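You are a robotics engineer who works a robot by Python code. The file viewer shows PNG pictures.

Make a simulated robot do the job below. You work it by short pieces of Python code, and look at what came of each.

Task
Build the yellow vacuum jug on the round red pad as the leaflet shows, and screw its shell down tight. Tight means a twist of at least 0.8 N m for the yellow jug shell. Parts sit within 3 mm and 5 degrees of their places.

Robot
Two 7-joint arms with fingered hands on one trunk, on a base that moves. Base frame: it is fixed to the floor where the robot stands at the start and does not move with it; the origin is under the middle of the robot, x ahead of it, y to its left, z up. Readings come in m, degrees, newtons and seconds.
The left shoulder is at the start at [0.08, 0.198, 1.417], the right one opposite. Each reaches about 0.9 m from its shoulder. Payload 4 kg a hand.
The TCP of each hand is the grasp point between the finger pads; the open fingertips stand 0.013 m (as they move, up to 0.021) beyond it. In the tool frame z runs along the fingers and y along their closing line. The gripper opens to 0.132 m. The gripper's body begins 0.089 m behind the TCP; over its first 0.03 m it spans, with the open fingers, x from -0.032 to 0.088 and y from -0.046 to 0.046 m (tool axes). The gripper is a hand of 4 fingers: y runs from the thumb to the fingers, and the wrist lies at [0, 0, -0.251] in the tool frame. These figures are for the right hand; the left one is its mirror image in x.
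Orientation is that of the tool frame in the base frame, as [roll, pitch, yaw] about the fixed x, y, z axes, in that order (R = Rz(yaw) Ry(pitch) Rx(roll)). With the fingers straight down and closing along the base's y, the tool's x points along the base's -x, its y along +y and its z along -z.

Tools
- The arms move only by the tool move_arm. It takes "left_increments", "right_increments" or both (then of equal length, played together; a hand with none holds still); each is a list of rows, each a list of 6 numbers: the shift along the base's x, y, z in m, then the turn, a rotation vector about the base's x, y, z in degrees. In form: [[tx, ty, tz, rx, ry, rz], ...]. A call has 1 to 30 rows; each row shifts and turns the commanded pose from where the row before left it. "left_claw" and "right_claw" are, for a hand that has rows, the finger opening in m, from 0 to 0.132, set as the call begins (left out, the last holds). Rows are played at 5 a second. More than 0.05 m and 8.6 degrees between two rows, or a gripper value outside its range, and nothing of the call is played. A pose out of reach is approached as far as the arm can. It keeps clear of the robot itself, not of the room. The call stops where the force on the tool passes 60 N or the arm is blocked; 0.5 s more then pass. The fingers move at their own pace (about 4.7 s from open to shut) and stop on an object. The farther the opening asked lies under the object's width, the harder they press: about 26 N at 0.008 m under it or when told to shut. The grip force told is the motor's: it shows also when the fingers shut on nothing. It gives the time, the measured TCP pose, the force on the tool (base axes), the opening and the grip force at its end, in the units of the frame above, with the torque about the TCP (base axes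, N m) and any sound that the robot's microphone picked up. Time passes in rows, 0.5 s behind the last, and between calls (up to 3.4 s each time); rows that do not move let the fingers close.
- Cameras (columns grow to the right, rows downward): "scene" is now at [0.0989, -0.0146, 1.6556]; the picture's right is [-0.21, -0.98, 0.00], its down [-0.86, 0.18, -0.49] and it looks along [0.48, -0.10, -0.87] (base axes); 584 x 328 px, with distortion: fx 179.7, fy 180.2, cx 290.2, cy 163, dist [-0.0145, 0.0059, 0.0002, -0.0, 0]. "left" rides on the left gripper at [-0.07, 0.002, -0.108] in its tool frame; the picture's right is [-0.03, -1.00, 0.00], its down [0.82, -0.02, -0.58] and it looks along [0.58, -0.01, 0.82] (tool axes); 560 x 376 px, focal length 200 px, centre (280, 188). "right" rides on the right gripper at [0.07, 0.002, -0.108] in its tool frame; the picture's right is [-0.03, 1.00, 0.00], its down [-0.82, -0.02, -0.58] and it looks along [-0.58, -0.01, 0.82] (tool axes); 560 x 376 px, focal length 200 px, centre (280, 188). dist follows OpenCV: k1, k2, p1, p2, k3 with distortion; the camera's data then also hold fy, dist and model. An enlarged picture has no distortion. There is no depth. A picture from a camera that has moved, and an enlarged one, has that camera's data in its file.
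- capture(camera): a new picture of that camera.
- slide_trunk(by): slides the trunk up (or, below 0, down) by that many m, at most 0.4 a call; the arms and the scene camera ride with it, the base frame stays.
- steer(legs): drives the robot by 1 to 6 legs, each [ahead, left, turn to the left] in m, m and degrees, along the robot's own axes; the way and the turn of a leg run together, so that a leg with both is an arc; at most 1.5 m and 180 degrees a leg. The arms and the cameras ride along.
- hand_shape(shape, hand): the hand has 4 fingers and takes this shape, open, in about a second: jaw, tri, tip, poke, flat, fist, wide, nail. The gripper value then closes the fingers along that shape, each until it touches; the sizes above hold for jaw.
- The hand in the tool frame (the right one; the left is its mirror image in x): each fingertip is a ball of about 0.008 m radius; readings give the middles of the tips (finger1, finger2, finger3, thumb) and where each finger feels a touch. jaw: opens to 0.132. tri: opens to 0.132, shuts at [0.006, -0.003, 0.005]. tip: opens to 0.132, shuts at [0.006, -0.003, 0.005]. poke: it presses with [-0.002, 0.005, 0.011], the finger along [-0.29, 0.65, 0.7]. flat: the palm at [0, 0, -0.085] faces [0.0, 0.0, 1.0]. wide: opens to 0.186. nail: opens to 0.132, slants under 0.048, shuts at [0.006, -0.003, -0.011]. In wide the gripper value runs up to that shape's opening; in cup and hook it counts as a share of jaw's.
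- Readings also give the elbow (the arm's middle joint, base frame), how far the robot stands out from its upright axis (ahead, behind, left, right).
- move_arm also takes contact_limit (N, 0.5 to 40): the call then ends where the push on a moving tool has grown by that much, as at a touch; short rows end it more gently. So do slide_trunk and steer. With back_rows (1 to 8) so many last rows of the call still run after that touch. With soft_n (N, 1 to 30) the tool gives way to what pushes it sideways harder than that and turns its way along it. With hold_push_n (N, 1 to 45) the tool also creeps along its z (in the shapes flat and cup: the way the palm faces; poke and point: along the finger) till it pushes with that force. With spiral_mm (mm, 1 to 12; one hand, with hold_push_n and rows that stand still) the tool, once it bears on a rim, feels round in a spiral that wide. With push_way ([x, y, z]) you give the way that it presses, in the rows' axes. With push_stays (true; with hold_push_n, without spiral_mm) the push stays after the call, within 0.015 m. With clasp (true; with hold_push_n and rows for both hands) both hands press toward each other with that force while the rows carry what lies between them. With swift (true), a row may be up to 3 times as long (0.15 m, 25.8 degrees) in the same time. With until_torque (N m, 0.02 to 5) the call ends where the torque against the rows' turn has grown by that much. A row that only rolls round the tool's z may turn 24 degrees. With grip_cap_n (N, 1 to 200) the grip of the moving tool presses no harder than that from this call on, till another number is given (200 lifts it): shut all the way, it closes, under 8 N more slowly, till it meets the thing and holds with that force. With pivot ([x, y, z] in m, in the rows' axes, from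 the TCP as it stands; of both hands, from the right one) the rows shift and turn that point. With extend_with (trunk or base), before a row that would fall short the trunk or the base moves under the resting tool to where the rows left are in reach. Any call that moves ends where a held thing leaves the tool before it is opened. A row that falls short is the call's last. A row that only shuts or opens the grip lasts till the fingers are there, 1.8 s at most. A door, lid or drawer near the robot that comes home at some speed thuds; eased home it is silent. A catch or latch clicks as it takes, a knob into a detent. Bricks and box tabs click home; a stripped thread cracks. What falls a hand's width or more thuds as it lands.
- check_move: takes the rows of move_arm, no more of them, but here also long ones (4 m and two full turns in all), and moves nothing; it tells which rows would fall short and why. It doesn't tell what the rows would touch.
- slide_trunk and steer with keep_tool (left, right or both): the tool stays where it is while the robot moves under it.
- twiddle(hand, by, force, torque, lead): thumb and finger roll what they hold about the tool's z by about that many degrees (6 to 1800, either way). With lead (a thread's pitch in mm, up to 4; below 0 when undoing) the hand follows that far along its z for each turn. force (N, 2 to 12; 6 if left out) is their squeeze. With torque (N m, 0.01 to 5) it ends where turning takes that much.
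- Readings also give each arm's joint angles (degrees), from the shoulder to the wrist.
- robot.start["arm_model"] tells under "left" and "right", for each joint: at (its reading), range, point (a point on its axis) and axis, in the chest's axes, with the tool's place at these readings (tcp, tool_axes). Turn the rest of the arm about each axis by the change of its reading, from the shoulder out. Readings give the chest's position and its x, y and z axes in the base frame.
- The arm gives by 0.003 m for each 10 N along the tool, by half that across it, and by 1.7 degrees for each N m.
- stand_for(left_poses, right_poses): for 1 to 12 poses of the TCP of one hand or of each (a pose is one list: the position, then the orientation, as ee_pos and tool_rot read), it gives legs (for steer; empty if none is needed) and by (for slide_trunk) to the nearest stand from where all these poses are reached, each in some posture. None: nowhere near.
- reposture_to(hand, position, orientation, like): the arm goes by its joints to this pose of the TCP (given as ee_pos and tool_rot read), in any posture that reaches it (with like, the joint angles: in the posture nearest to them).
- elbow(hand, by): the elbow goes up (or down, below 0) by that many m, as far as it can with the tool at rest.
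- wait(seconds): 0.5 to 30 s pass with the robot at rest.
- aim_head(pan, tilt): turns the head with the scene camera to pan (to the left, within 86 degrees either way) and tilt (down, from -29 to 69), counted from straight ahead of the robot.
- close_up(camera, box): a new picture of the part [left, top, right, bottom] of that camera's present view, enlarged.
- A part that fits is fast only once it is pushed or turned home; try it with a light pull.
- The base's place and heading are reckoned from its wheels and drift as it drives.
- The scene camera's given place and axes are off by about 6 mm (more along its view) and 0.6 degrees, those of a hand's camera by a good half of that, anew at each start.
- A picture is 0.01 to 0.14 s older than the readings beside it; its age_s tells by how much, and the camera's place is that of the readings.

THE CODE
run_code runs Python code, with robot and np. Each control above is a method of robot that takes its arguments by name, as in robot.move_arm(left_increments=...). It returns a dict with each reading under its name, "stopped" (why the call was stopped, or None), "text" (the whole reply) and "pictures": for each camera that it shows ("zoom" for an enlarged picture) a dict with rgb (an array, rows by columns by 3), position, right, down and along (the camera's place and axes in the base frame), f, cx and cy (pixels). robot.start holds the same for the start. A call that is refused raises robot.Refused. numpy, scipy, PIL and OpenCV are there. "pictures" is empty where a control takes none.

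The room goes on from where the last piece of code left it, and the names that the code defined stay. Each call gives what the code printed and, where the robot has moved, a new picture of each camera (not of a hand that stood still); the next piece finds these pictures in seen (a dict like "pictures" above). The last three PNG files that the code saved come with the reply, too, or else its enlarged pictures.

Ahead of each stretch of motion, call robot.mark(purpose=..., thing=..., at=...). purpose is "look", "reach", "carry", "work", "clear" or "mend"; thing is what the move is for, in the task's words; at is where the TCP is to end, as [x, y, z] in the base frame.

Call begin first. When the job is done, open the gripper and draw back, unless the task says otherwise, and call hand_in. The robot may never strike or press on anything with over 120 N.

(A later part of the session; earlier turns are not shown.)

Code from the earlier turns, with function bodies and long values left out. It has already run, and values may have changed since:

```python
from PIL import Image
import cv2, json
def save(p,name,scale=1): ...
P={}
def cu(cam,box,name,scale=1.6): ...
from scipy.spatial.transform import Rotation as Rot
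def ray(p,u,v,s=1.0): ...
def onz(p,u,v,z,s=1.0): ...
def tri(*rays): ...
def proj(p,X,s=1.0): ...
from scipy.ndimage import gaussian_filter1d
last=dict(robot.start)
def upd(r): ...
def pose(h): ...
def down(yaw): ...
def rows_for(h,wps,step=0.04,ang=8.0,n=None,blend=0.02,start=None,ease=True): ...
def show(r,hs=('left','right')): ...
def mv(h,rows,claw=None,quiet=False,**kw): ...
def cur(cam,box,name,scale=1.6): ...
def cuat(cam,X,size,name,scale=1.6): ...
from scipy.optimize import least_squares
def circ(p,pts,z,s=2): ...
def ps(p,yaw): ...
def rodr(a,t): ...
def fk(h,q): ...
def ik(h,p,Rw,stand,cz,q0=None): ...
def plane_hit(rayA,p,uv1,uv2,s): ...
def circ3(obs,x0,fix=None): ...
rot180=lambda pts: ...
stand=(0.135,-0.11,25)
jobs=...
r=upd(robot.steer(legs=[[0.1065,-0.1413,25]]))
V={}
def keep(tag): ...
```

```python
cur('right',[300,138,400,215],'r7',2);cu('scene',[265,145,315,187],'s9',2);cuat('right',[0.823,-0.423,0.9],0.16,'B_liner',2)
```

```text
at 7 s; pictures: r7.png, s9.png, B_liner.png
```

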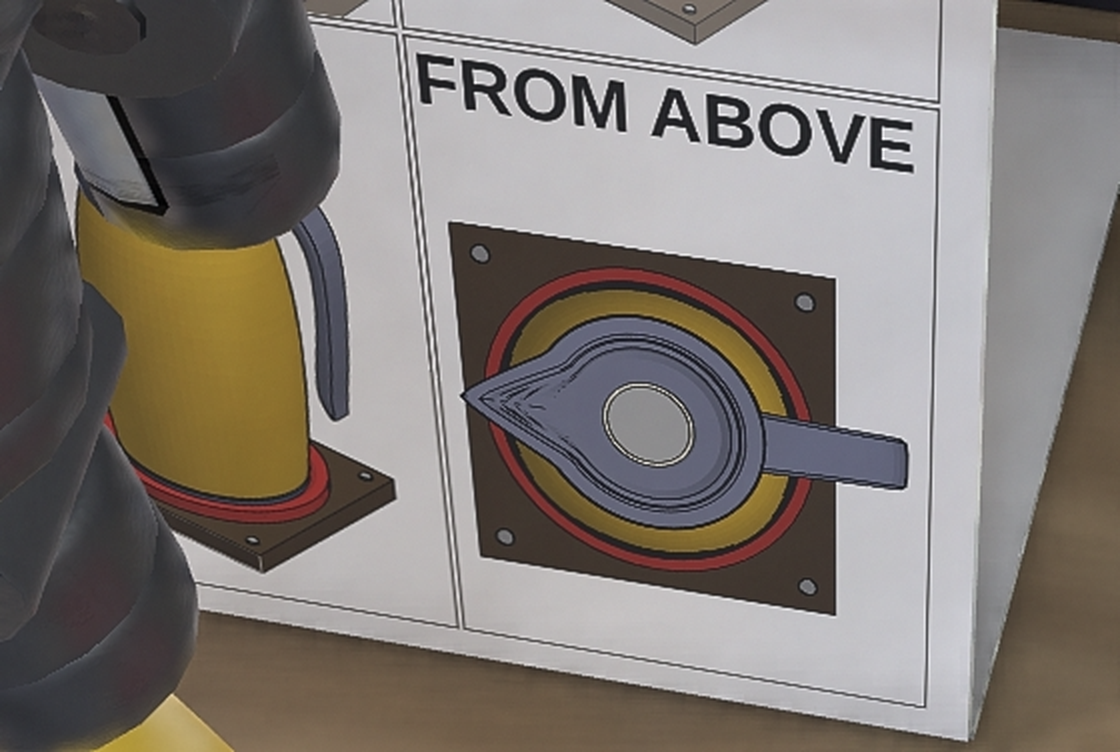

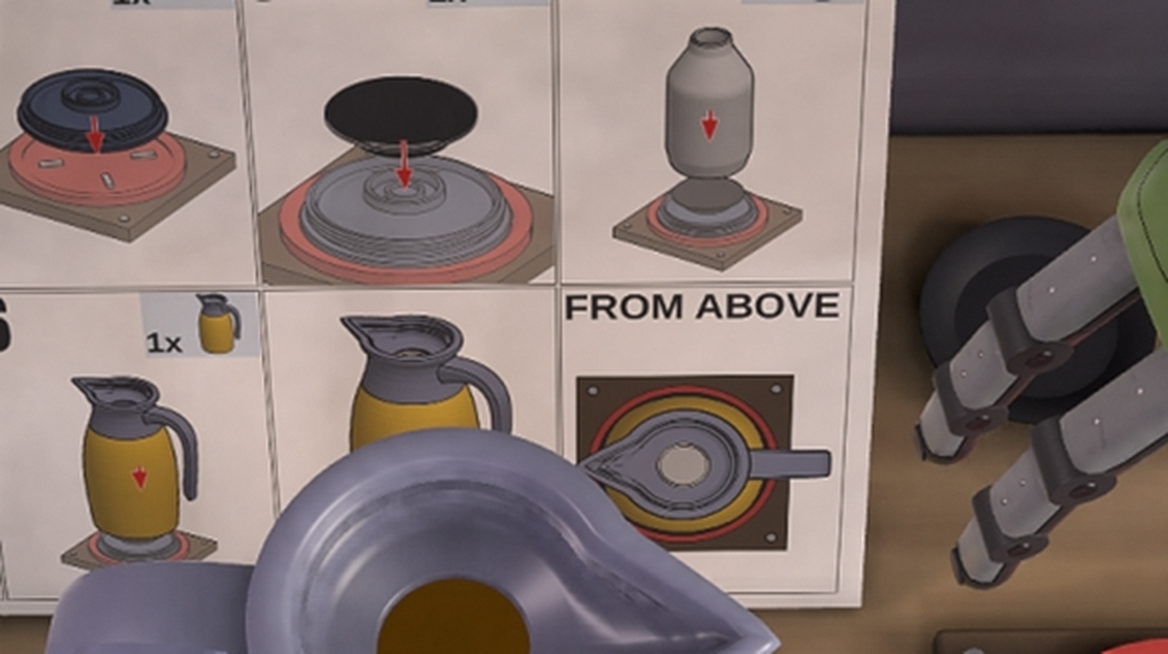

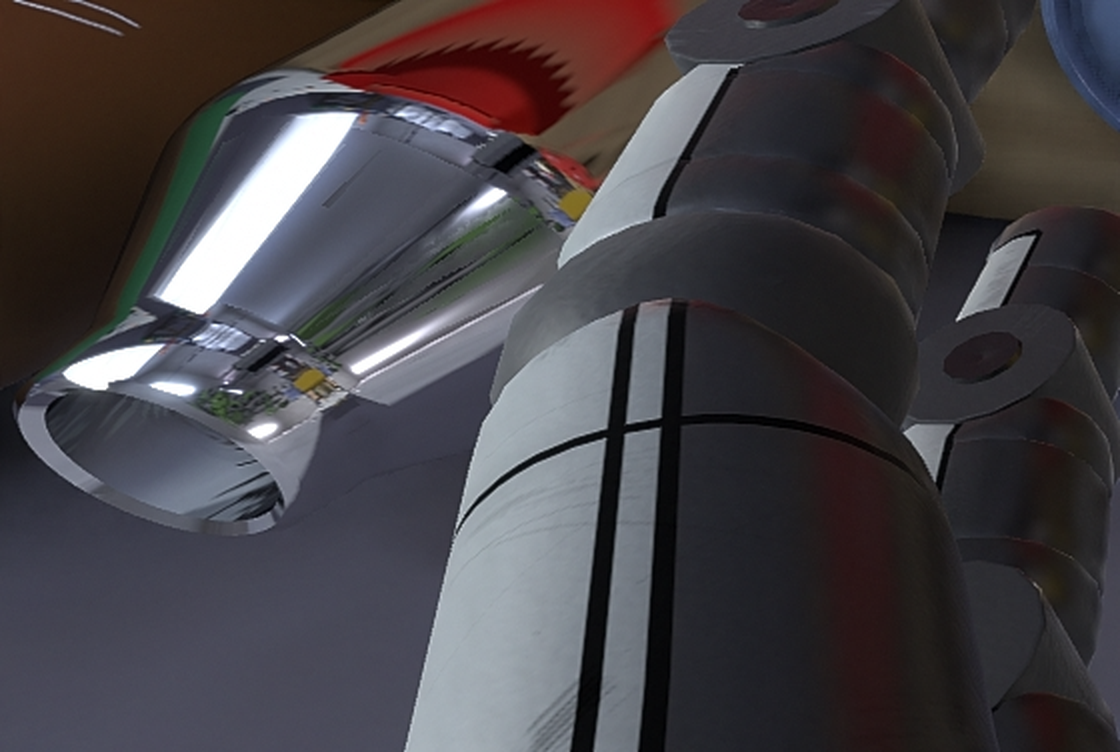

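```python
print('pad outer',circ(P['B_pad'],[(247,330),(816,380),(520,21),(550,679)],0.735))
print('base top',circ(P['B_base'],[(200,290),(843,440),(460,89),(590,637)],0.729))
print('cup',circ(P['B_cup'],[(186,388),(845,405),(505,118),(530,675)],0.728))
cuat('left',[0.425,0.197,0.718],0.09,'B_ring',2)
cuat('right',[0.5,0.018,0.9],0.25,'B_shellR',2)
cuat('left',[0.5,0.018,0.88],0.25,'B_shellL',2)
r=upd(robot.slide_trunk(by=-0.075));show(r)
```

```text
pad outer (array([ 0.5683, -0.2266]), 0.0754, 6e-05)
base top (array([ 0.7793, -0.2895]), 0.0585, 0.00015)
cup (array([ 0.762 , -0.1432]), 0.0447, 0.00034)
t 8.8 stopped: None
left {'ee_pos': [0.3225, 0.3496, 0.9262], 'tool_rot': [179.8, 0.1, 14.8], 'force': [-0.8, 0.1, -0.3], 'wrist_torque': [0.0, -0.05, 0.03], 'gripper_width': 0.1318, 'finger_force': 0.1, 'fingertips': [[-0.0184, 0.0744, 0.0056], [0.0178, 0.074, 0.0045], [0.0179, -0.0739, 0.005], [-0.0187, -0.0741, 0.0049]], 'joint angles': [26.6, -25.9, 53.4, 90.6, 104.9, 165.1, -21.9], 'elbow': [0.1442, 0.1289, 1.0683]}
right {'ee_pos': [0.5867, -0.1787, 0.914], 'tool_rot': [179.9, -0.1, -155.2], 'force': [1.1, 0.4, 0.0], 'wrist_torque': [0.02, -0.03, -0.01], 'gripper_width': 0.132, 'finger_force': 0.0, 'fingertips': [[0.0178, 0.0738, 0.0045], [-0.0184, 0.0744, 0.0044], [-0.0179, -0.0739, 0.0046], [0.0175, -0.0739, 0.0051]], 'joint angles': [9.7, -36.5, 65.2, 83.3, 121.1, 146.4, 21.4], 'elbow': [0.3, -0.2593, 1.0835]}
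{'trunk travel left (down, up)': [-0.756, 0.084], 'robot x, y, heading': [0.1304, -0.1159, 25.1], 'chest position': [0.133, -0.1135, 1.3503]}
at 9 s; pictures: scene, right, left, B_ring.png, B_shellR.png, B_shellL.png
```

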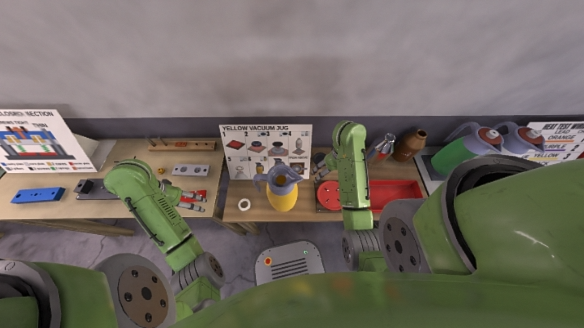

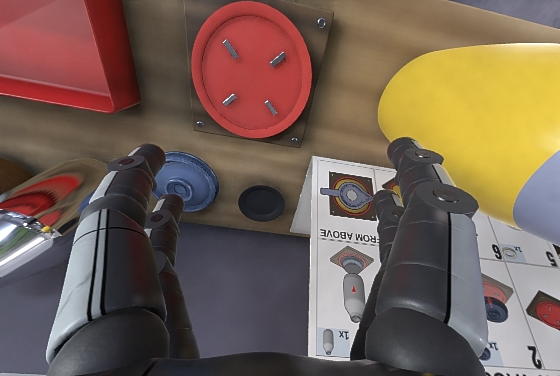

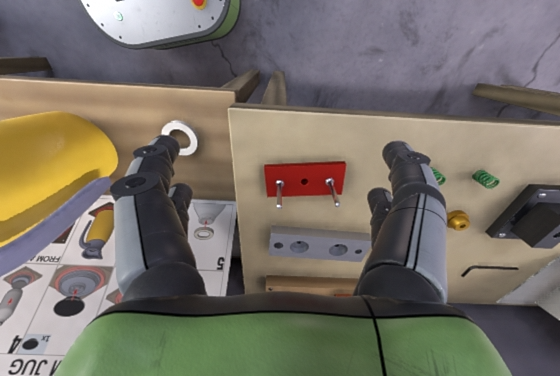

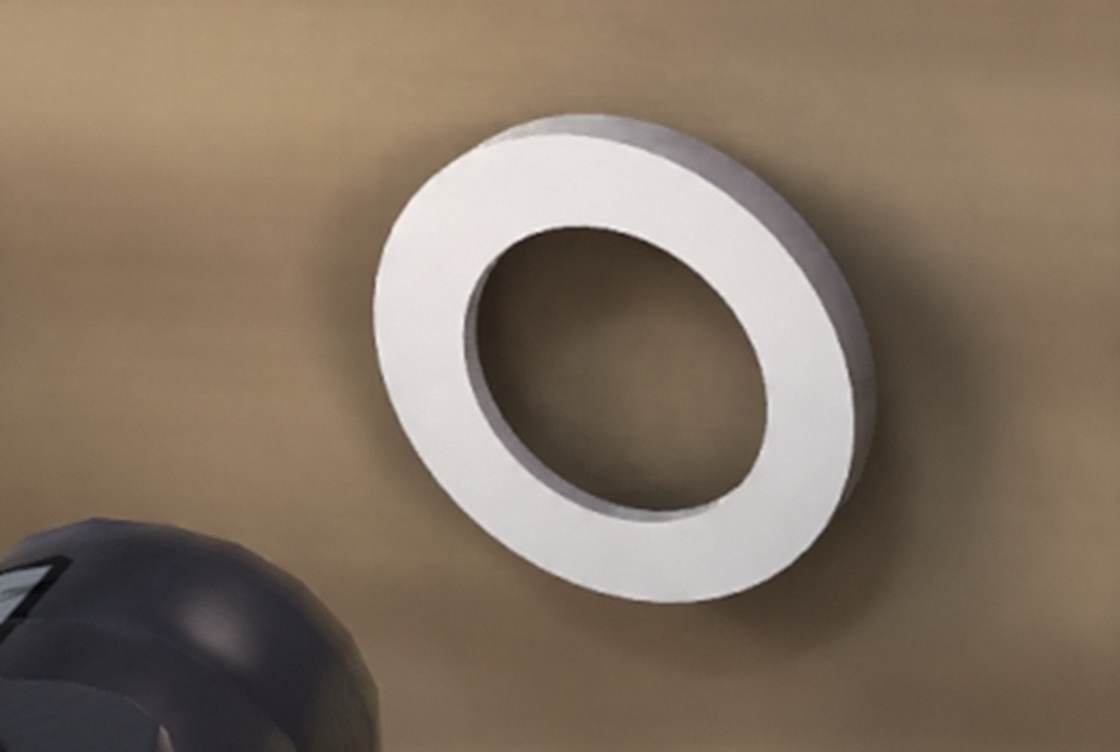

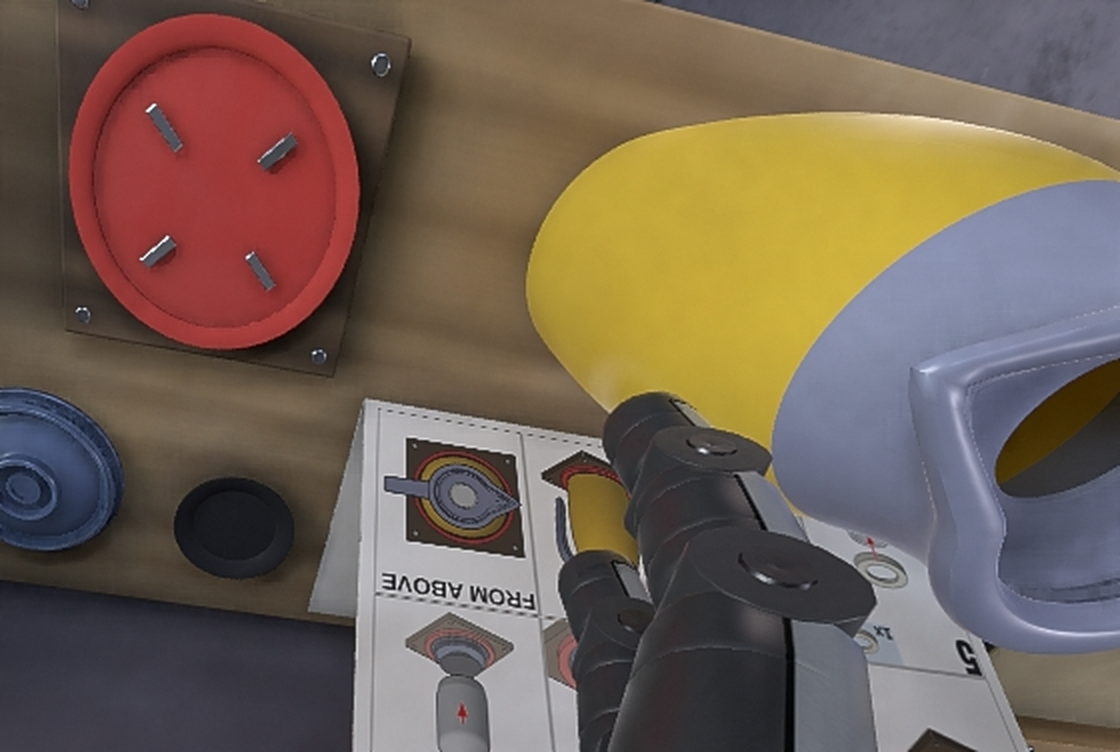

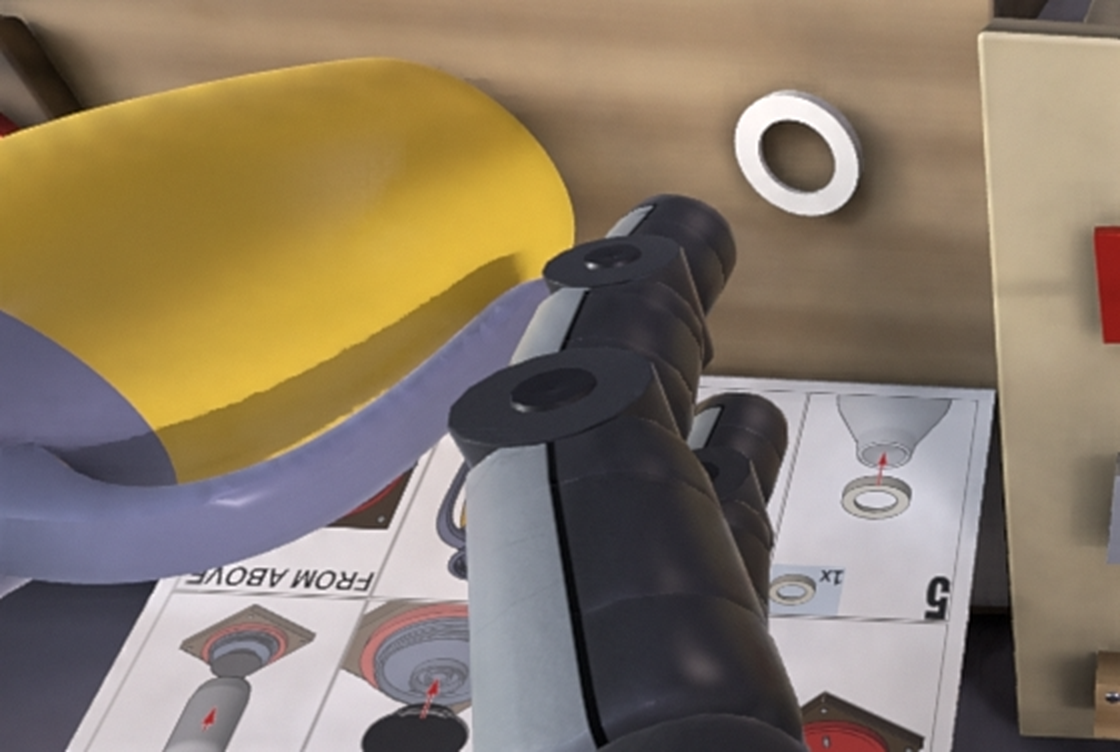

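```python
keep('C')
cuat('right',[0.566,-0.225,0.73],0.22,'C_pad',2);cuat('right',[0.762,-0.142,0.722],0.1,'C_cup',2)
def overlay(p,curves,name,s=2,pts=()):
    im=cv2.resize(np.asarray(p['rgb']).astype(np.uint8),None,fx=s,fy=s,interpolation=cv2.INTER_CUBIC).copy()
    cols=[(0,255,255),(255,0,255),(0,255,0),(255,128,0),(255,255,255)]
    for i,C in enumerate(curves):
        for u,v in proj(p,C,s):
            if abs(u)<5000 and abs(v)<5000: cv2.circle(im,(int(round(u*8)),int(round(v*8))),9,cols[i%5],-1,cv2.LINE_AA,3)
    for u,v in pts: cv2.circle(im,(int(round(((u+.5)*s-.5)*8)),int(round(((v+.5)*s-.5)*8))),10,(255,255,0),-1,cv2.LINE_AA,3)
    Image.fromarray(im).save(name+'.png')
def ring3(x,y,z,r,n=60):
    t=np.linspace(0,2*np.pi,n,endpoint=False);return np.c_[x+r*np.cos(t),y+r*np.sin(t),np.full(n,z)]
p,R=pose('right');z=cuat('scene',p+[0,0,0.15],0.35,'tmp',2)
overlay(z,[ring3(p[0],p[1],p[2]+0.251,0.05),ring3(p[0],p[1],p[2]+0.18,0.045),ring3(p[0],p[1],p[2]+0.10,0.045)],'tmp')
```

```text
at 9 s; pictures: C_pad.png, C_cup.png, tmp.png
```

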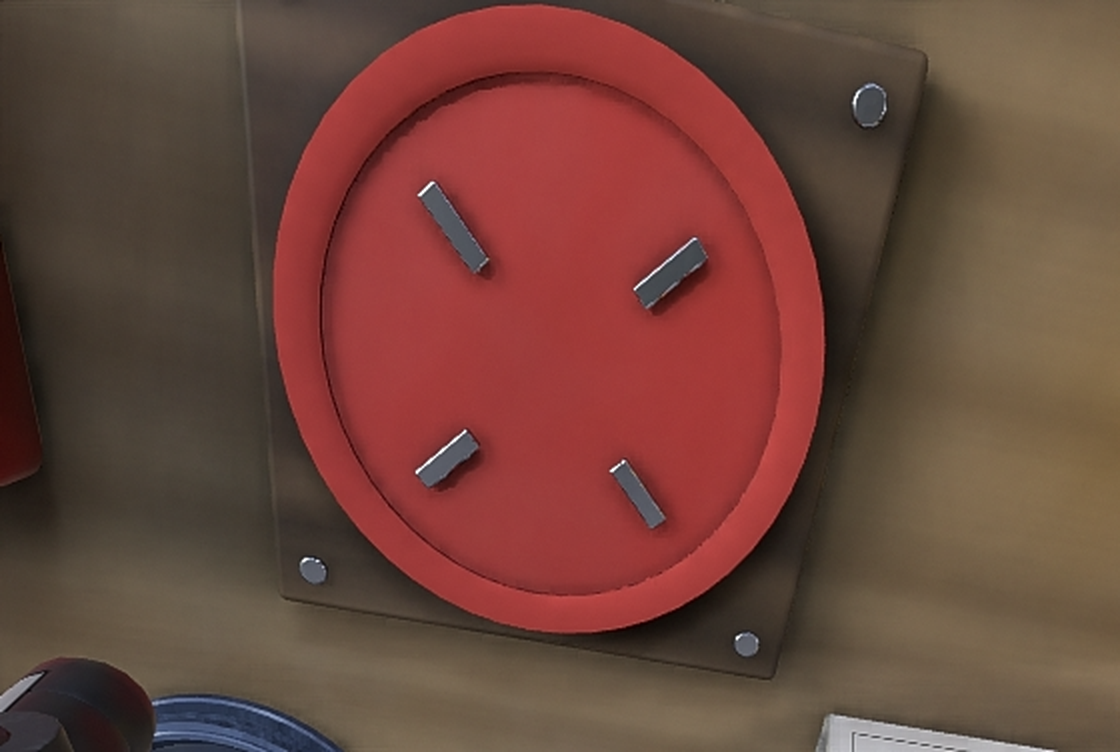

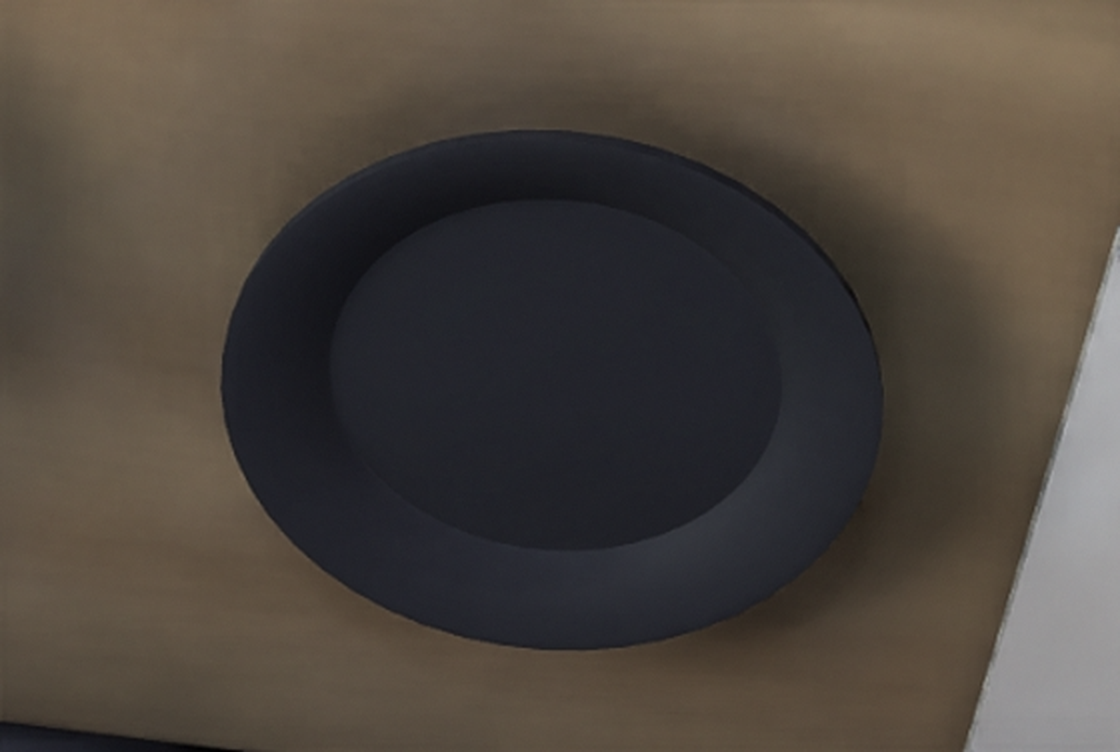

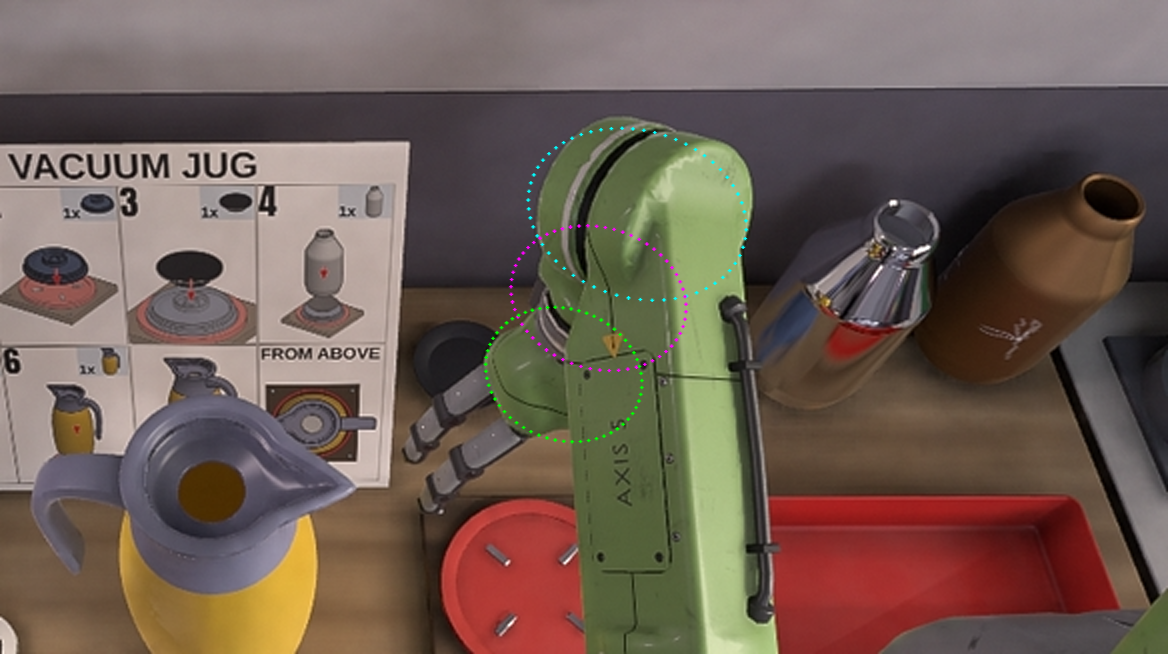

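```python
rows=rows_for('right',[([0.765,-0.283,0.835],down(155)),([0.779,-0.289,0.785],down(150))],step=0.035)
print(len(rows),robot.check_move(right_increments=rows+[[0,0,-0.06,0,0,0]])['text'])
robot.mark(purpose='reach',thing='jug base',at=[0.779,-0.289,0.727])
r=mv('right',rows)
cuat('right',[0.779,-0.289,0.725],0.15,'D_base',2)
```

```text
9 every row is in reach
right fingertips at the last pose, as now bent (base frame): [[0.799, -0.218, 0.719], [0.83, -0.236, 0.719], [0.756, -0.364, 0.72], [0.725, -0.346, 0.72]]
t 11.4 stopped: None
right {'ee_pos': [0.7793, -0.2911, 0.783], 'tool_rot': [-179.7, 0.2, 150.1], 'force': [-0.8, 0.1, -0.5], 'wrist_torque': [-0.01, -0.02, -0.01], 'gripper_width': 0.132, 'finger_force': 0.0, 'fingertips': [[0.0178, 0.0738, 0.0045], [-0.0184, 0.0744, 0.0044], [-0.0179, -0.0739, 0.0046], [0.0175, -0.0739, 0.0051]], 'joint angles': [28.1, 19.1, 18.1, 51.6, 145.5, 107.5, 82.2], 'elbow': [0.4707, -0.2741, 1.0784]}
{"right joints allow a turn about the tool's z of": [90.0, -260.0], 'trunk travel left (down, up)': [-0.756, 0.084], 'robot x, y, heading': [0.1304, -0.1159, 25.1], 'chest position': [0.134, -0.1147, 1.3498]}
at 11 s; pictures: scene, right, D_base.png
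```

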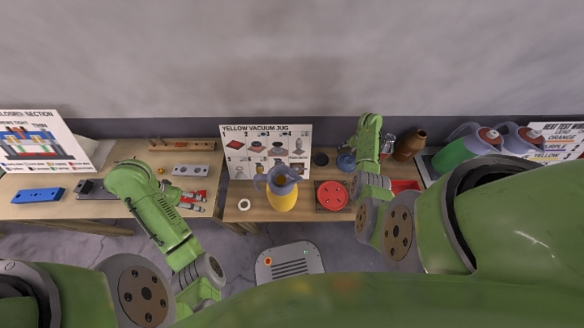

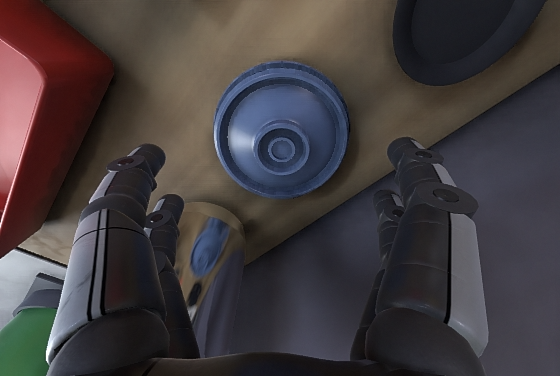

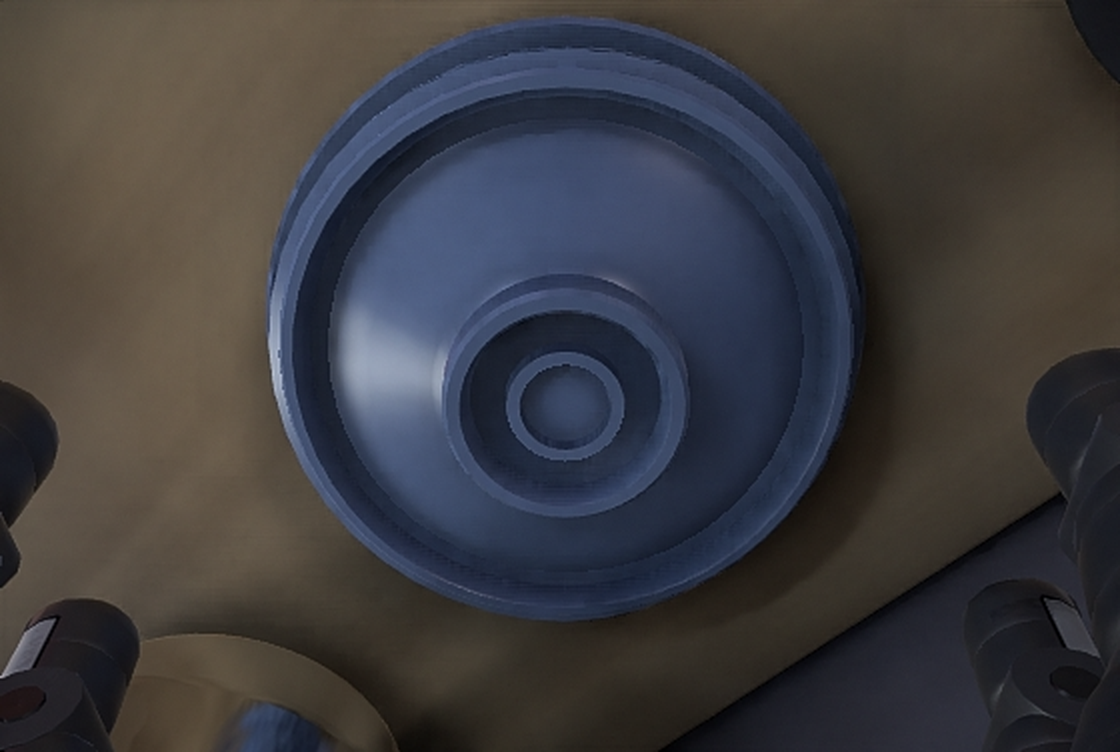

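```python
keep('D')
from scipy.ndimage import map_coordinates,gaussian_filter
def edges(p,c,win=4,n=72,arc=None,iters=2,tol=0.8,sign=0):
    img=gaussian_filter(np.asarray(p['rgb']).astype(float),(0.7,0.7,0));H,W=img.shape[:2];c=np.array(c,float)
    for it in range(iters):
        C=ring3(*c,n);U=proj(p,C);U2=proj(p,ring3(c[0],c[1],c[2],c[3]*1.01,n))
        T=np.roll(U,-1,0)-np.roll(U,1,0);Nn=np.c_[T[:,1],-T[:,0]];Nn/=np.linalg.norm(Nn,axis=1)[:,None];Nn*=np.sign(((U2-U)*Nn).sum(1))[:,None]
        cen=proj(p,c[:3])[0];pts=[];s=np.arange(-win,win+.01,0.25)
        for u,nn in zip(U,Nn):
            if not(win<u[0]<W-win-1 and win<u[1]<H-win-1): continue
            a=np.degrees(np.arctan2(-(u[1]-cen[1]),u[0]-cen[0]))%360
            if arc is not None and not any(((a-a0)%360)<=((a1-a0)%360) for a0,a1 in arc): continue
            tt=np.array([-nn[1],nn[0]])
            pr=np.mean([np.stack([map_coordinates(img[...,k],[u[1]+s*nn[1]+o*tt[1],u[0]+s*nn[0]+o*tt[0]],order=1) for k in range(3)],1) for o in(-1.5,0,1.5)],0)
            gr=gaussian_filter1d(pr,2,axis=0,order=1)
            g=np.linalg.norm(gr,axis=1) if sign==0 else sign*gr.sum(1)
            i=g.argmax()
            if 0<i<len(s)-1: pts.append(u+s[i]*nn)
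        pts=np.array(pts);Q=np.array([onz(p,u,v,c[2])[:2] for u,v in pts])
        mm=np.linalg.norm(c[:3]-p['position'])/p['f']
        sol=least_squares(lambda x:(np.linalg.norm(Q-x[:2],axis=1)-x[2])/mm,[c[0],c[1],c[3]],loss='cauchy',f_scale=0.4,x_scale=1e-3)
        c[[0,1,3]]=sol.x;good=np.abs(sol.fun)<tol;win=max(2,win/2)
    return pts[good],c
OBS=[]
def addobs(name,view,feat,pts4,z,s=2,**kw):
    p=P[name];c,r,_=circ(p,pts4,z,s);pts,c=edges(p,[c[0],c[1],z,r],**kw)
    OBS[:]=[o for o in OBS if not(o[1]==view and o[2]==feat)]
    OBS.append((p,view,feat,pts));print(name,feat,len(pts),c);return pts,c
addobs('A_pad','A','pad',[(270,375),(835,365),(560,136),(560,604)],0.735,win=2.5)
addobs('B_pad','B','pad',[(247,330),(816,380),(520,21),(550,679)],0.735)
addobs('C_pad','C','pad',[(273,300),(825,350),(530,4),(570,633)],0.735)
addobs('A_cup','A','cup',[(216,440),(894,395),(560,196),(520,646)],0.728,arc=[(160,20)])
addobs('B_cup','B','cup',[(186,388),(845,405),(505,118),(530,675)],0.728,arc=[(130,0)])
addobs('C_cup','C','cup',[(221,380),(884,400),(540,131),(570,651)],0.728,arc=[(150,0)])
addobs('A_base','A','boss',[(408,458),(665,458),(540,381),(540,540)],0.74,win=2.5,sign=1)
addobs('B_base','B','boss',[(392,395),(630,440),(490,323),(535,512)],0.74,win=3,sign=1)
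addobs('D_base','D','boss',[(461,410),(670,410),(566,310),(566,504)],0.74,win=2.5,sign=1)
addobs('A_base','A','btop',[(173,385),(903,390),(540,145),(540,625)],0.729,win=2.5,arc=[(185,355)])
addobs('B_base','B','btop',[(200,290),(843,440),(460,89),(590,637)],0.729,win=2.5,arc=[(165,300)])
addobs('D_base','D','btop',[(268,350),(862,350),(566,50),(566,621)],0.729,win=2.5,arc=[(185,355)])
FE={'pad':[0.567,-0.226,0.735,0.075],'cup':[0.762,-0.142,0.728,0.045],'boss':[0.779,-0.289,0.74,0.02],'btop':[0.779,-0.289,0.729,0.059]}
def camname(p): return p.get('cam')
def corr(p,ext,vw=np.zeros(6)):
    # ext: camera-frame shift (right,down,along) and turn; vw: world shift and turn of this view
    M=np.c_[p['right'],p['down'],p['along']];u,_,vt=np.linalg.svd(M);M=u@vt
    M2=Rot.from_rotvec(vw[3:]).as_matrix()@M@Rot.from_rotvec(ext[3:]).as_matrix()
    q=dict(p);q['position']=np.array(p['position'])+M@ext[:3]+vw[:3];q['right'],q['down'],q['along']=M2.T;return q
def cres(q,pts,c):
    d=np.array(q['along'])+((pts[:,:1]-q['cx'])*np.array(q['right'])+(pts[:,1:]-q['cy'])*np.array(q['down']))/q['f']
    X=q['position']+d*((c[2]-q['position'][2])/d[:,2:]);return np.linalg.norm(X[:,:2]-c[:2],axis=1)-c[3]
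EXT={k:np.zeros(6) for k in('left','right','scene')};VW={}
def bundle(extra=None,verbose=True):
    views=sorted({o[1] for o in OBS});feats=sorted({o[2] for o in OBS});cams=sorted({o[0]['cam'] for o in OBS})
    x0=np.r_[np.zeros(6*len(cams)+6*len(views)),np.concatenate([FE[f] for f in feats])]
    def un(x):
        e={c:x[6*i:6*i+6] for i,c in enumerate(cams)};o=6*len(cams)
        v={c:x[o+6*i:o+6*i+6] for i,c in enumerate(views)};o+=6*len(views)
        return e,v,{c:x[o+4*i:o+4*i+4] for i,c in enumerate(feats)}
    def f(x):
        e,v,F=un(x);res=[]
        for p,vw,ft,pts in OBS: res.append(cres(corr(p,e[p['cam']],v[vw]),pts,F[ft])/0.0003*np.sqrt(20/max(20,len(pts))))
        for c in cams: res.append(e[c]/np.r_[[0.003]*3,[np.radians(0.3)]*3]/(2 if c=='scene' else 1))
        for c in views: res.append(v[c]/(np.r_[0.005,0.005,0.0007,np.radians([0.1,0.1,0.4])] if c.startswith('A') else np.r_[[0.0007]*3,[np.radians(0.1)]*3]))
        if extra: res.append(np.array(extra(F)))
        return np.concatenate(res)
    s=least_squares(f,x0,x_scale=1e-3);e,v,F=un(s.x);sd=un(np.sqrt(np.diag(np.linalg.inv(s.jac.T@s.jac))))
    EXT.update(e);VW.update(v);FE.update(F)
    if verbose:
        print('rms',np.std(s.fun))
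        for c in cams: print(c,e[c][:3]*1000,np.degrees(e[c][3:]),'+-',sd[0][c][:3]*1000)
        for c in views: print(c,v[c][:3]*1000,np.degrees(v[c][3:]))
        for c in feats: print(c,F[c],'+-',sd[2][c])
bundle(lambda F:(F['boss'][:2]-F['btop'][:2])/0.0003)
```

```text
A_pad pad 70 [ 0.5648 -0.2246  0.735   0.0757]
B_pad pad 72 [ 0.5683 -0.2268  0.735   0.0753]
C_pad pad 72 [ 0.5689 -0.2259  0.735   0.0754]
A_cup cup 44 [ 0.7595 -0.1404  0.728   0.0447]
B_cup cup 43 [ 0.7625 -0.1431  0.728   0.0446]
C_cup cup 41 [ 0.7637 -0.1422  0.728   0.0446]
A_base boss 49 [ 0.7777 -0.2877  0.74    0.0198]
B_base boss 66 [ 0.7806 -0.2897  0.74    0.02  ]
D_base boss 62 [ 0.7802 -0.2891  0.74    0.0196]
A_base btop 26 [ 0.7785 -0.2883  0.729   0.058 ]
B_base btop 19 [ 0.7823 -0.2916  0.729   0.0562]
D_base btop 26 [ 0.7807 -0.2899  0.729   0.0567]
rms 0.3317457067060416
right [ 1.5067 -0.346  -0.2468] [-0.044   0.0798  0.1173] +- [1.5192 2.0981 2.5789]
A [ 1.5269 -1.1242 -0.8746] [-0.0544  0.0199 -0.092 ]
B [ 0.0694 -0.0498  0.8684] [ 0.1131 -0.0247 -0.0263]
C [-0.1796  0.0373 -0.2965] [-0.017   0.042   0.0245]
D [0.0804 0.0346 0.3027] [-0.0223  0.0123  0.0018]
boss [ 0.7824 -0.2883  0.7366  0.0201] +- [0.0016 0.0016 0.0033 0.0001]
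btop [ 0.7823 -0.2888  0.7265  0.0579] +- [0.0016 0.0016 0.0033 0.0003]
cup [ 0.7652 -0.1396  0.724   0.0452] +- [0.002  0.0019 0.0034 0.0002]
pad [ 0.5679 -0.2242  0.7317  0.0762] +- [0.0014 0.0014 0.0034 0.0004]
at 11 s; pictures: none, as the robot has not moved
```

```python
Z6=[0,0,0,0,0,0]
r=mv('right',rows_for('right',[([0.7815,-0.2888,0.731],down(150))],step=0.018))
r=mv('right',[Z6]*3,claw=0.095,grip_cap_n=15)
cuat('right',[0.7815,-0.2888,0.725],0.16,'E_base',2)
```

```text
t 12.6 stopped: None
right {'ee_pos': [0.78, -0.2878, 0.7316], 'tool_rot': [179.9, -0.3, 150.1], 'force': [-0.3, 0.5, 0.6], 'wrist_torque': [0.0, 0.0, 0.0], 'gripper_width': 0.132, 'finger_force': 0.2, 'fingertips': [[0.0178, 0.0738, 0.0045], [-0.0184, 0.0744, 0.0044], [-0.0179, -0.0739, 0.0046], [0.0175, -0.0739, 0.0051]], 'joint angles': [28.1, 26.3, 8.8, 43.1, 152.2, 93.7, 88.6], 'elbow': [0.4872, -0.2712, 1.0816]}
{"right joints allow a turn about the tool's z of": [80.0, -260.0], 'trunk travel left (down, up)': [-0.756, 0.084], 'robot x, y, heading': [0.1304, -0.1159, 25.1], 'chest position': [0.1341, -0.1146, 1.3498]}
t 14.7 stopped: None
right {'ee_pos': [0.7806, -0.2891, 0.7336], 'tool_rot': [179.8, -0.2, 150.1], 'force': [-0.9, -0.8, 2.0], 'mean force': [0.24, 0.09, 1.58], 'wrist_torque': [0.01, -0.01, 0.01], 'gripper_width': 0.0926, 'finger_force': 1.0, 'fingertips': [[0.018, 0.0503, 0.0058], [-0.0179, 0.0516, 0.006], [-0.0187, -0.0549, 0.0053], [0.0187, -0.058, 0.0054]], 'touch': [[0.0168, 0.0521, 0.0131], [-0.0152, 0.0542, 0.0134], [-0.0153, -0.0571, 0.0133], [0.0181, -0.0566, 0.0127]], 'joint angles': [28.1, 26.1, 9.0, 43.4, 152.2, 93.8, 88.4], 'elbow': [0.4875, -0.2719, 1.0808]}
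{"right joints allow a turn about the tool's z of": [80.0, -260.0], 'trunk travel left (down, up)': [-0.756, 0.084], 'robot x, y, heading': [0.1304, -0.1159, 25.1], 'chest position': [0.1336, -0.1147, 1.3498]}
at 15 s; pictures: scene, right, E_base.png
```

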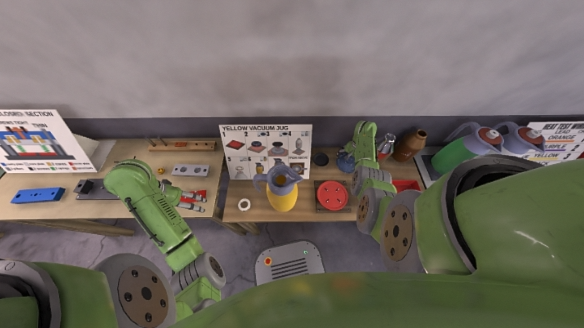

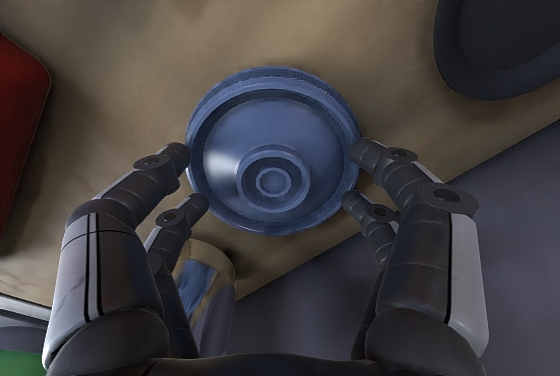

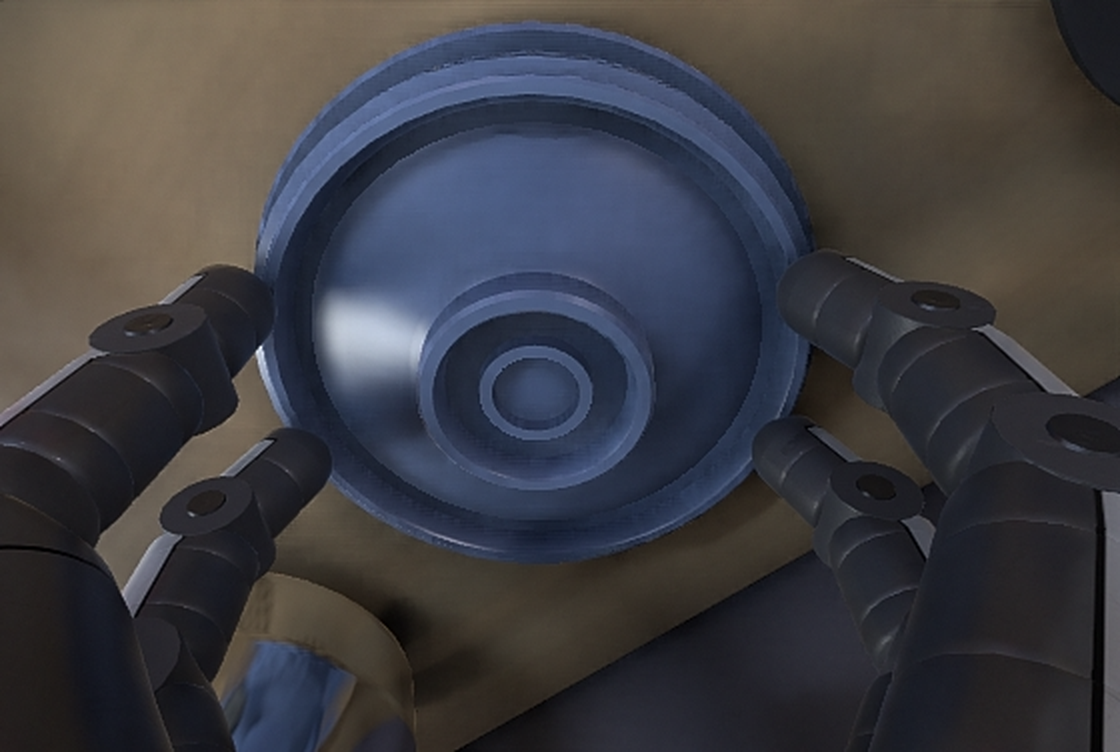

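```python
keep('E')
addobs('E_base','E','boss',[(434,395),(639,395),(536,310),(536,477)],0.735,win=2.5,sign=1)
addobs('E_base','E','btop',[(254,320),(814,320),(536,53),(536,563)],0.722,win=2.5,arc=[(225,315)])
bundle(lambda F:np.r_[(F['boss'][:2]-F['btop'][:2])/0.0003])
def ballc(p,X,r=0.008,n=40):
    d=X-p['position'];d/=np.linalg.norm(d);a=np.cross(d,[0,1,0.1]);a/=np.linalg.norm(a);b=np.cross(d,a);t=np.linspace(0,2*np.pi,n)
    return X+r*(np.outer(np.cos(t),a)+np.outer(np.sin(t),b))
p,R=pose('right');q=P['E_base']
tipsE=np.array(last['right_fingertips'])
overlay(q,[ballc(q,p+R.apply(t)) for t in last['right_fingertips']],'tmp')
print(R.inv().apply(q['position']-p))
cuat('scene',[0.7815,-0.2888,0.73],0.16,'E_s',2)
```

```text
E_base boss 65 [ 0.7788 -0.2936  0.735   0.0202]
E_base btop 15 [ 0.7845 -0.2981  0.722   0.0547]
rms 0.40080401856483533
right [ 3.3064 -1.6088 -0.9343] [0.0133 0.0289 0.1557] +- [1.3238 2.0559 2.5713]
A [ 0.4293 -1.8384 -0.7901] [-0.0528  0.0014 -0.0988]
B [ 0.0489 -0.0592  0.7904] [ 0.1166 -0.0229 -0.0314]
C [-0.2565 -0.0102 -0.4628] [-0.0138  0.0442  0.0192]
D [-1.3079 -1.4325 -0.0705] [-0.0971  0.0896 -0.0493]
E [1.507  1.5379 0.533 ] [ 0.0769 -0.0516  0.0541]
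boss [ 0.7804 -0.2879  0.7356  0.0201] +- [0.0014 0.0014 0.0031 0.0001]
btop [ 0.7803 -0.2884  0.7255  0.058 ] +- [0.0014 0.0014 0.0032 0.0003]
cup [ 0.7632 -0.1389  0.7231  0.0452] +- [0.0018 0.0017 0.0032 0.0002]
pad [ 0.5656 -0.2234  0.7308  0.0763] +- [0.0013 0.0012 0.0032 0.0003]
[ 0.0713  0.0019 -0.1068]
at 15 s; pictures: tmp.png, E_s.png
```

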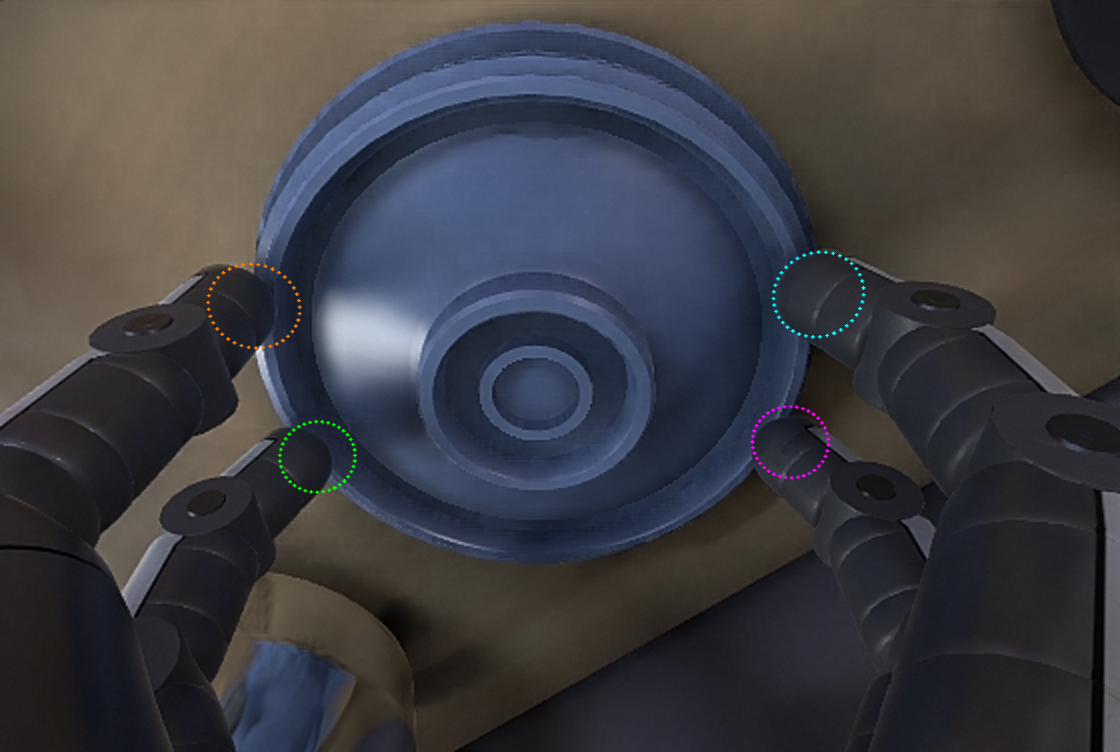

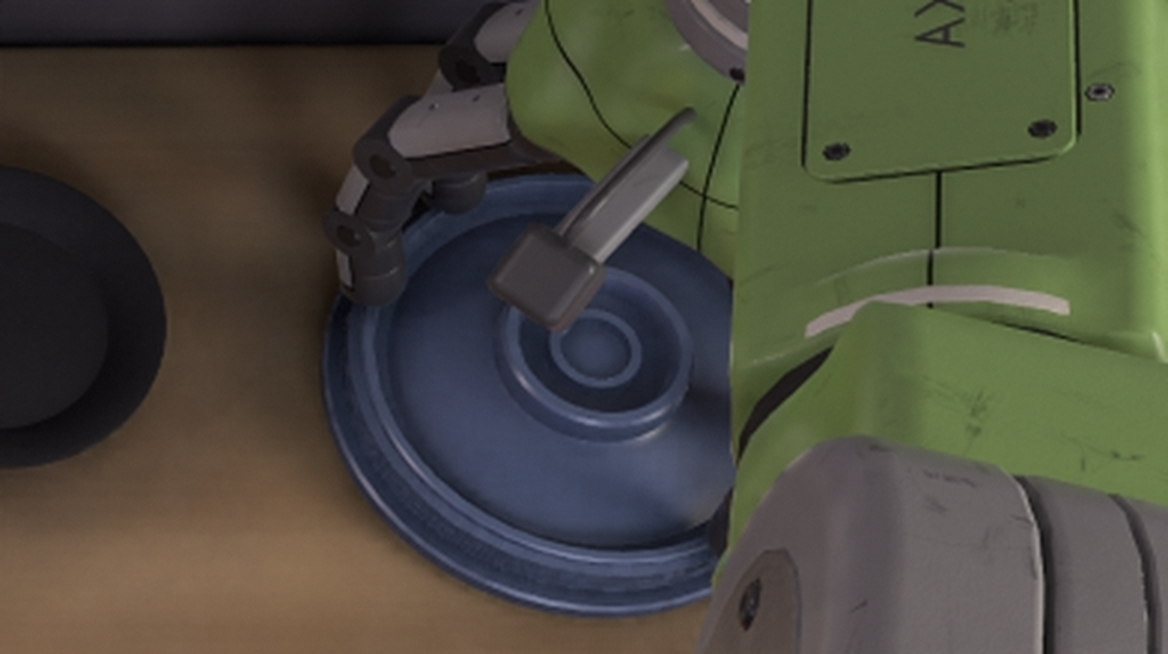

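```python
OBS[:]=[o if o[1]!='E' else (o[0],o[1],o[2]+'E',o[3]) for o in OBS];FE['bossE']=FE['boss'].copy();FE['btopE']=FE['btop'].copy()
OBS[:]=[o for o in OBS if o[2]!='btopE']
ex1=lambda F:np.r_[(F['boss'][:2]-F['btop'][:2])/0.0003,(F['btop'][2]-0.7205)/0.001,(F['boss'][2:]-F['bossE'][2:])/0.0002]
bundle(ex1)
def C(name,view=None):
    p=P[name];return corr(p,EXT[p['cam']],VW.get(view or name.split('_')[0],np.zeros(6)))
def rz(p,pts,c,x0,s=2):
    sol=least_squares(lambda x:[(np.linalg.norm(onz(p,u,v,x[0],s)[:2]-c[:2])-x[1])*1000 for u,v in pts],x0,x_scale=1e-3);return sol.x,np.round(sol.fun,2)
cb=FE['boss']
print('flange bottom A',rz(C('A_base'),[(160,305),(922,315),(540,53),(260,135),(800,122)],cb,[0.705,0.062]))
print('flange top A',rz(C('A_base'),[(160,325),(922,335),(540,70),(270,146),(770,122)],cb,[0.705,0.062]))
print('thread top A',rz(C('A_base'),[(173,385),(903,390),(540,145)],cb,[0.72,0.06]))
print('cup floor A',rz(C('A_cup'),[(316,410),(779,375),(560,232),(520,546)],FE['cup'],[0.715,0.03]))
print('cup floor C',rz(C('C_cup'),[(330,365),(782,385),(545,199),(570,550)],FE['cup'],[0.715,0.03]))
print('pad inner A',rz(C('A_pad'),[(315,390),(789,365),(550,174),(545,569)],FE['pad'],[0.72,0.06]))
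print('leaflet corner',tri(ray(C('B_shellR'),365,400,2),ray(C('C_pad'),829,715,2),ray(corr(P['A_pad'],EXT['right'],VW['A']),971,533,2)))
print('screw',tri(ray(C('B_pad'),737,693,2),ray(C('C_pad'),746,644,2),ray(C('A_pad'),844,521,2)))
print('lug',tri(ray(C('B_pad'),621,526,2),ray(C('C_pad'),637,494,2),ray(C('A_pad'),674,452,2)))
cuat('right',[0.762,-0.142,0.712],0.2,'E_cup',2)
```

```text
rms 0.3283805700836347
right [ 2.1462 -2.8408  3.3636] [-0.0465  0.0845  0.1198] +- [1.4334 1.4644 1.3629]
A [ 0.5733 -1.2813 -0.7853] [-0.0568  0.018  -0.092 ]
B [ 0.0341 -0.0365  0.9785] [ 0.1088 -0.0328 -0.0259]
C [-0.1701  0.0362 -0.3948] [-0.0168  0.0433  0.0238]
D [ 0.1248  0.0254 -0.1098] [-0.0129  0.0248  0.0021]
E [-0.     -0.      0.0728] [ 0.0018 -0.012  -0.    ]
boss [ 0.7831 -0.2879  0.7312  0.0202] +- [0.0015 0.0015 0.001  0.0001]
bossE [ 0.7795 -0.2913  0.7312  0.0201] +- [0.0018 0.0016 0.001  0.0002]
btop [ 0.783  -0.2884  0.721   0.0581] +- [0.0015 0.0015 0.001  0.0003]
cup [ 0.7658 -0.1387  0.7185  0.0453] +- [0.0019 0.0018 0.0012 0.0002]
pad [ 0.5679 -0.2236  0.7262  0.0764] +- [0.0014 0.0013 0.0012 0.0003]
flange bottom A (array([0.7028, 0.0639]), array([-0.23,  0.4 ,  0.04, -0.94,  0.72]))
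flange top A (array([0.7062, 0.0635]), array([-0.31,  0.56,  0.11, -1.17,  0.8 ]))
thread top A (array([0.7183, 0.0599]), array([-0.36,  0.4 , -0.04]))
cup floor A (array([0.712 , 0.0316]), array([-0.49, -0.2 ,  0.37,  0.32]))
cup floor C (array([0.7121, 0.0314]), array([-0.04, -0.08,  0.06,  0.06]))
pad inner A (array([0.7236, 0.0647]), array([-0.37, -0.05,  0.23,  0.19]))
leaflet corner (array([ 0.6399, -0.0925,  0.703 ]), [0.0002, 0.0003, 0.0001])
screw (array([ 0.6216, -0.1367,  0.7181]), [0.0, 0.0001, 0.0001])
lug (array([ 0.589 , -0.1894,  0.7259]), [0.0001, 0.0001, 0.0003])
at 15 s; pictures: E_cup.png
```

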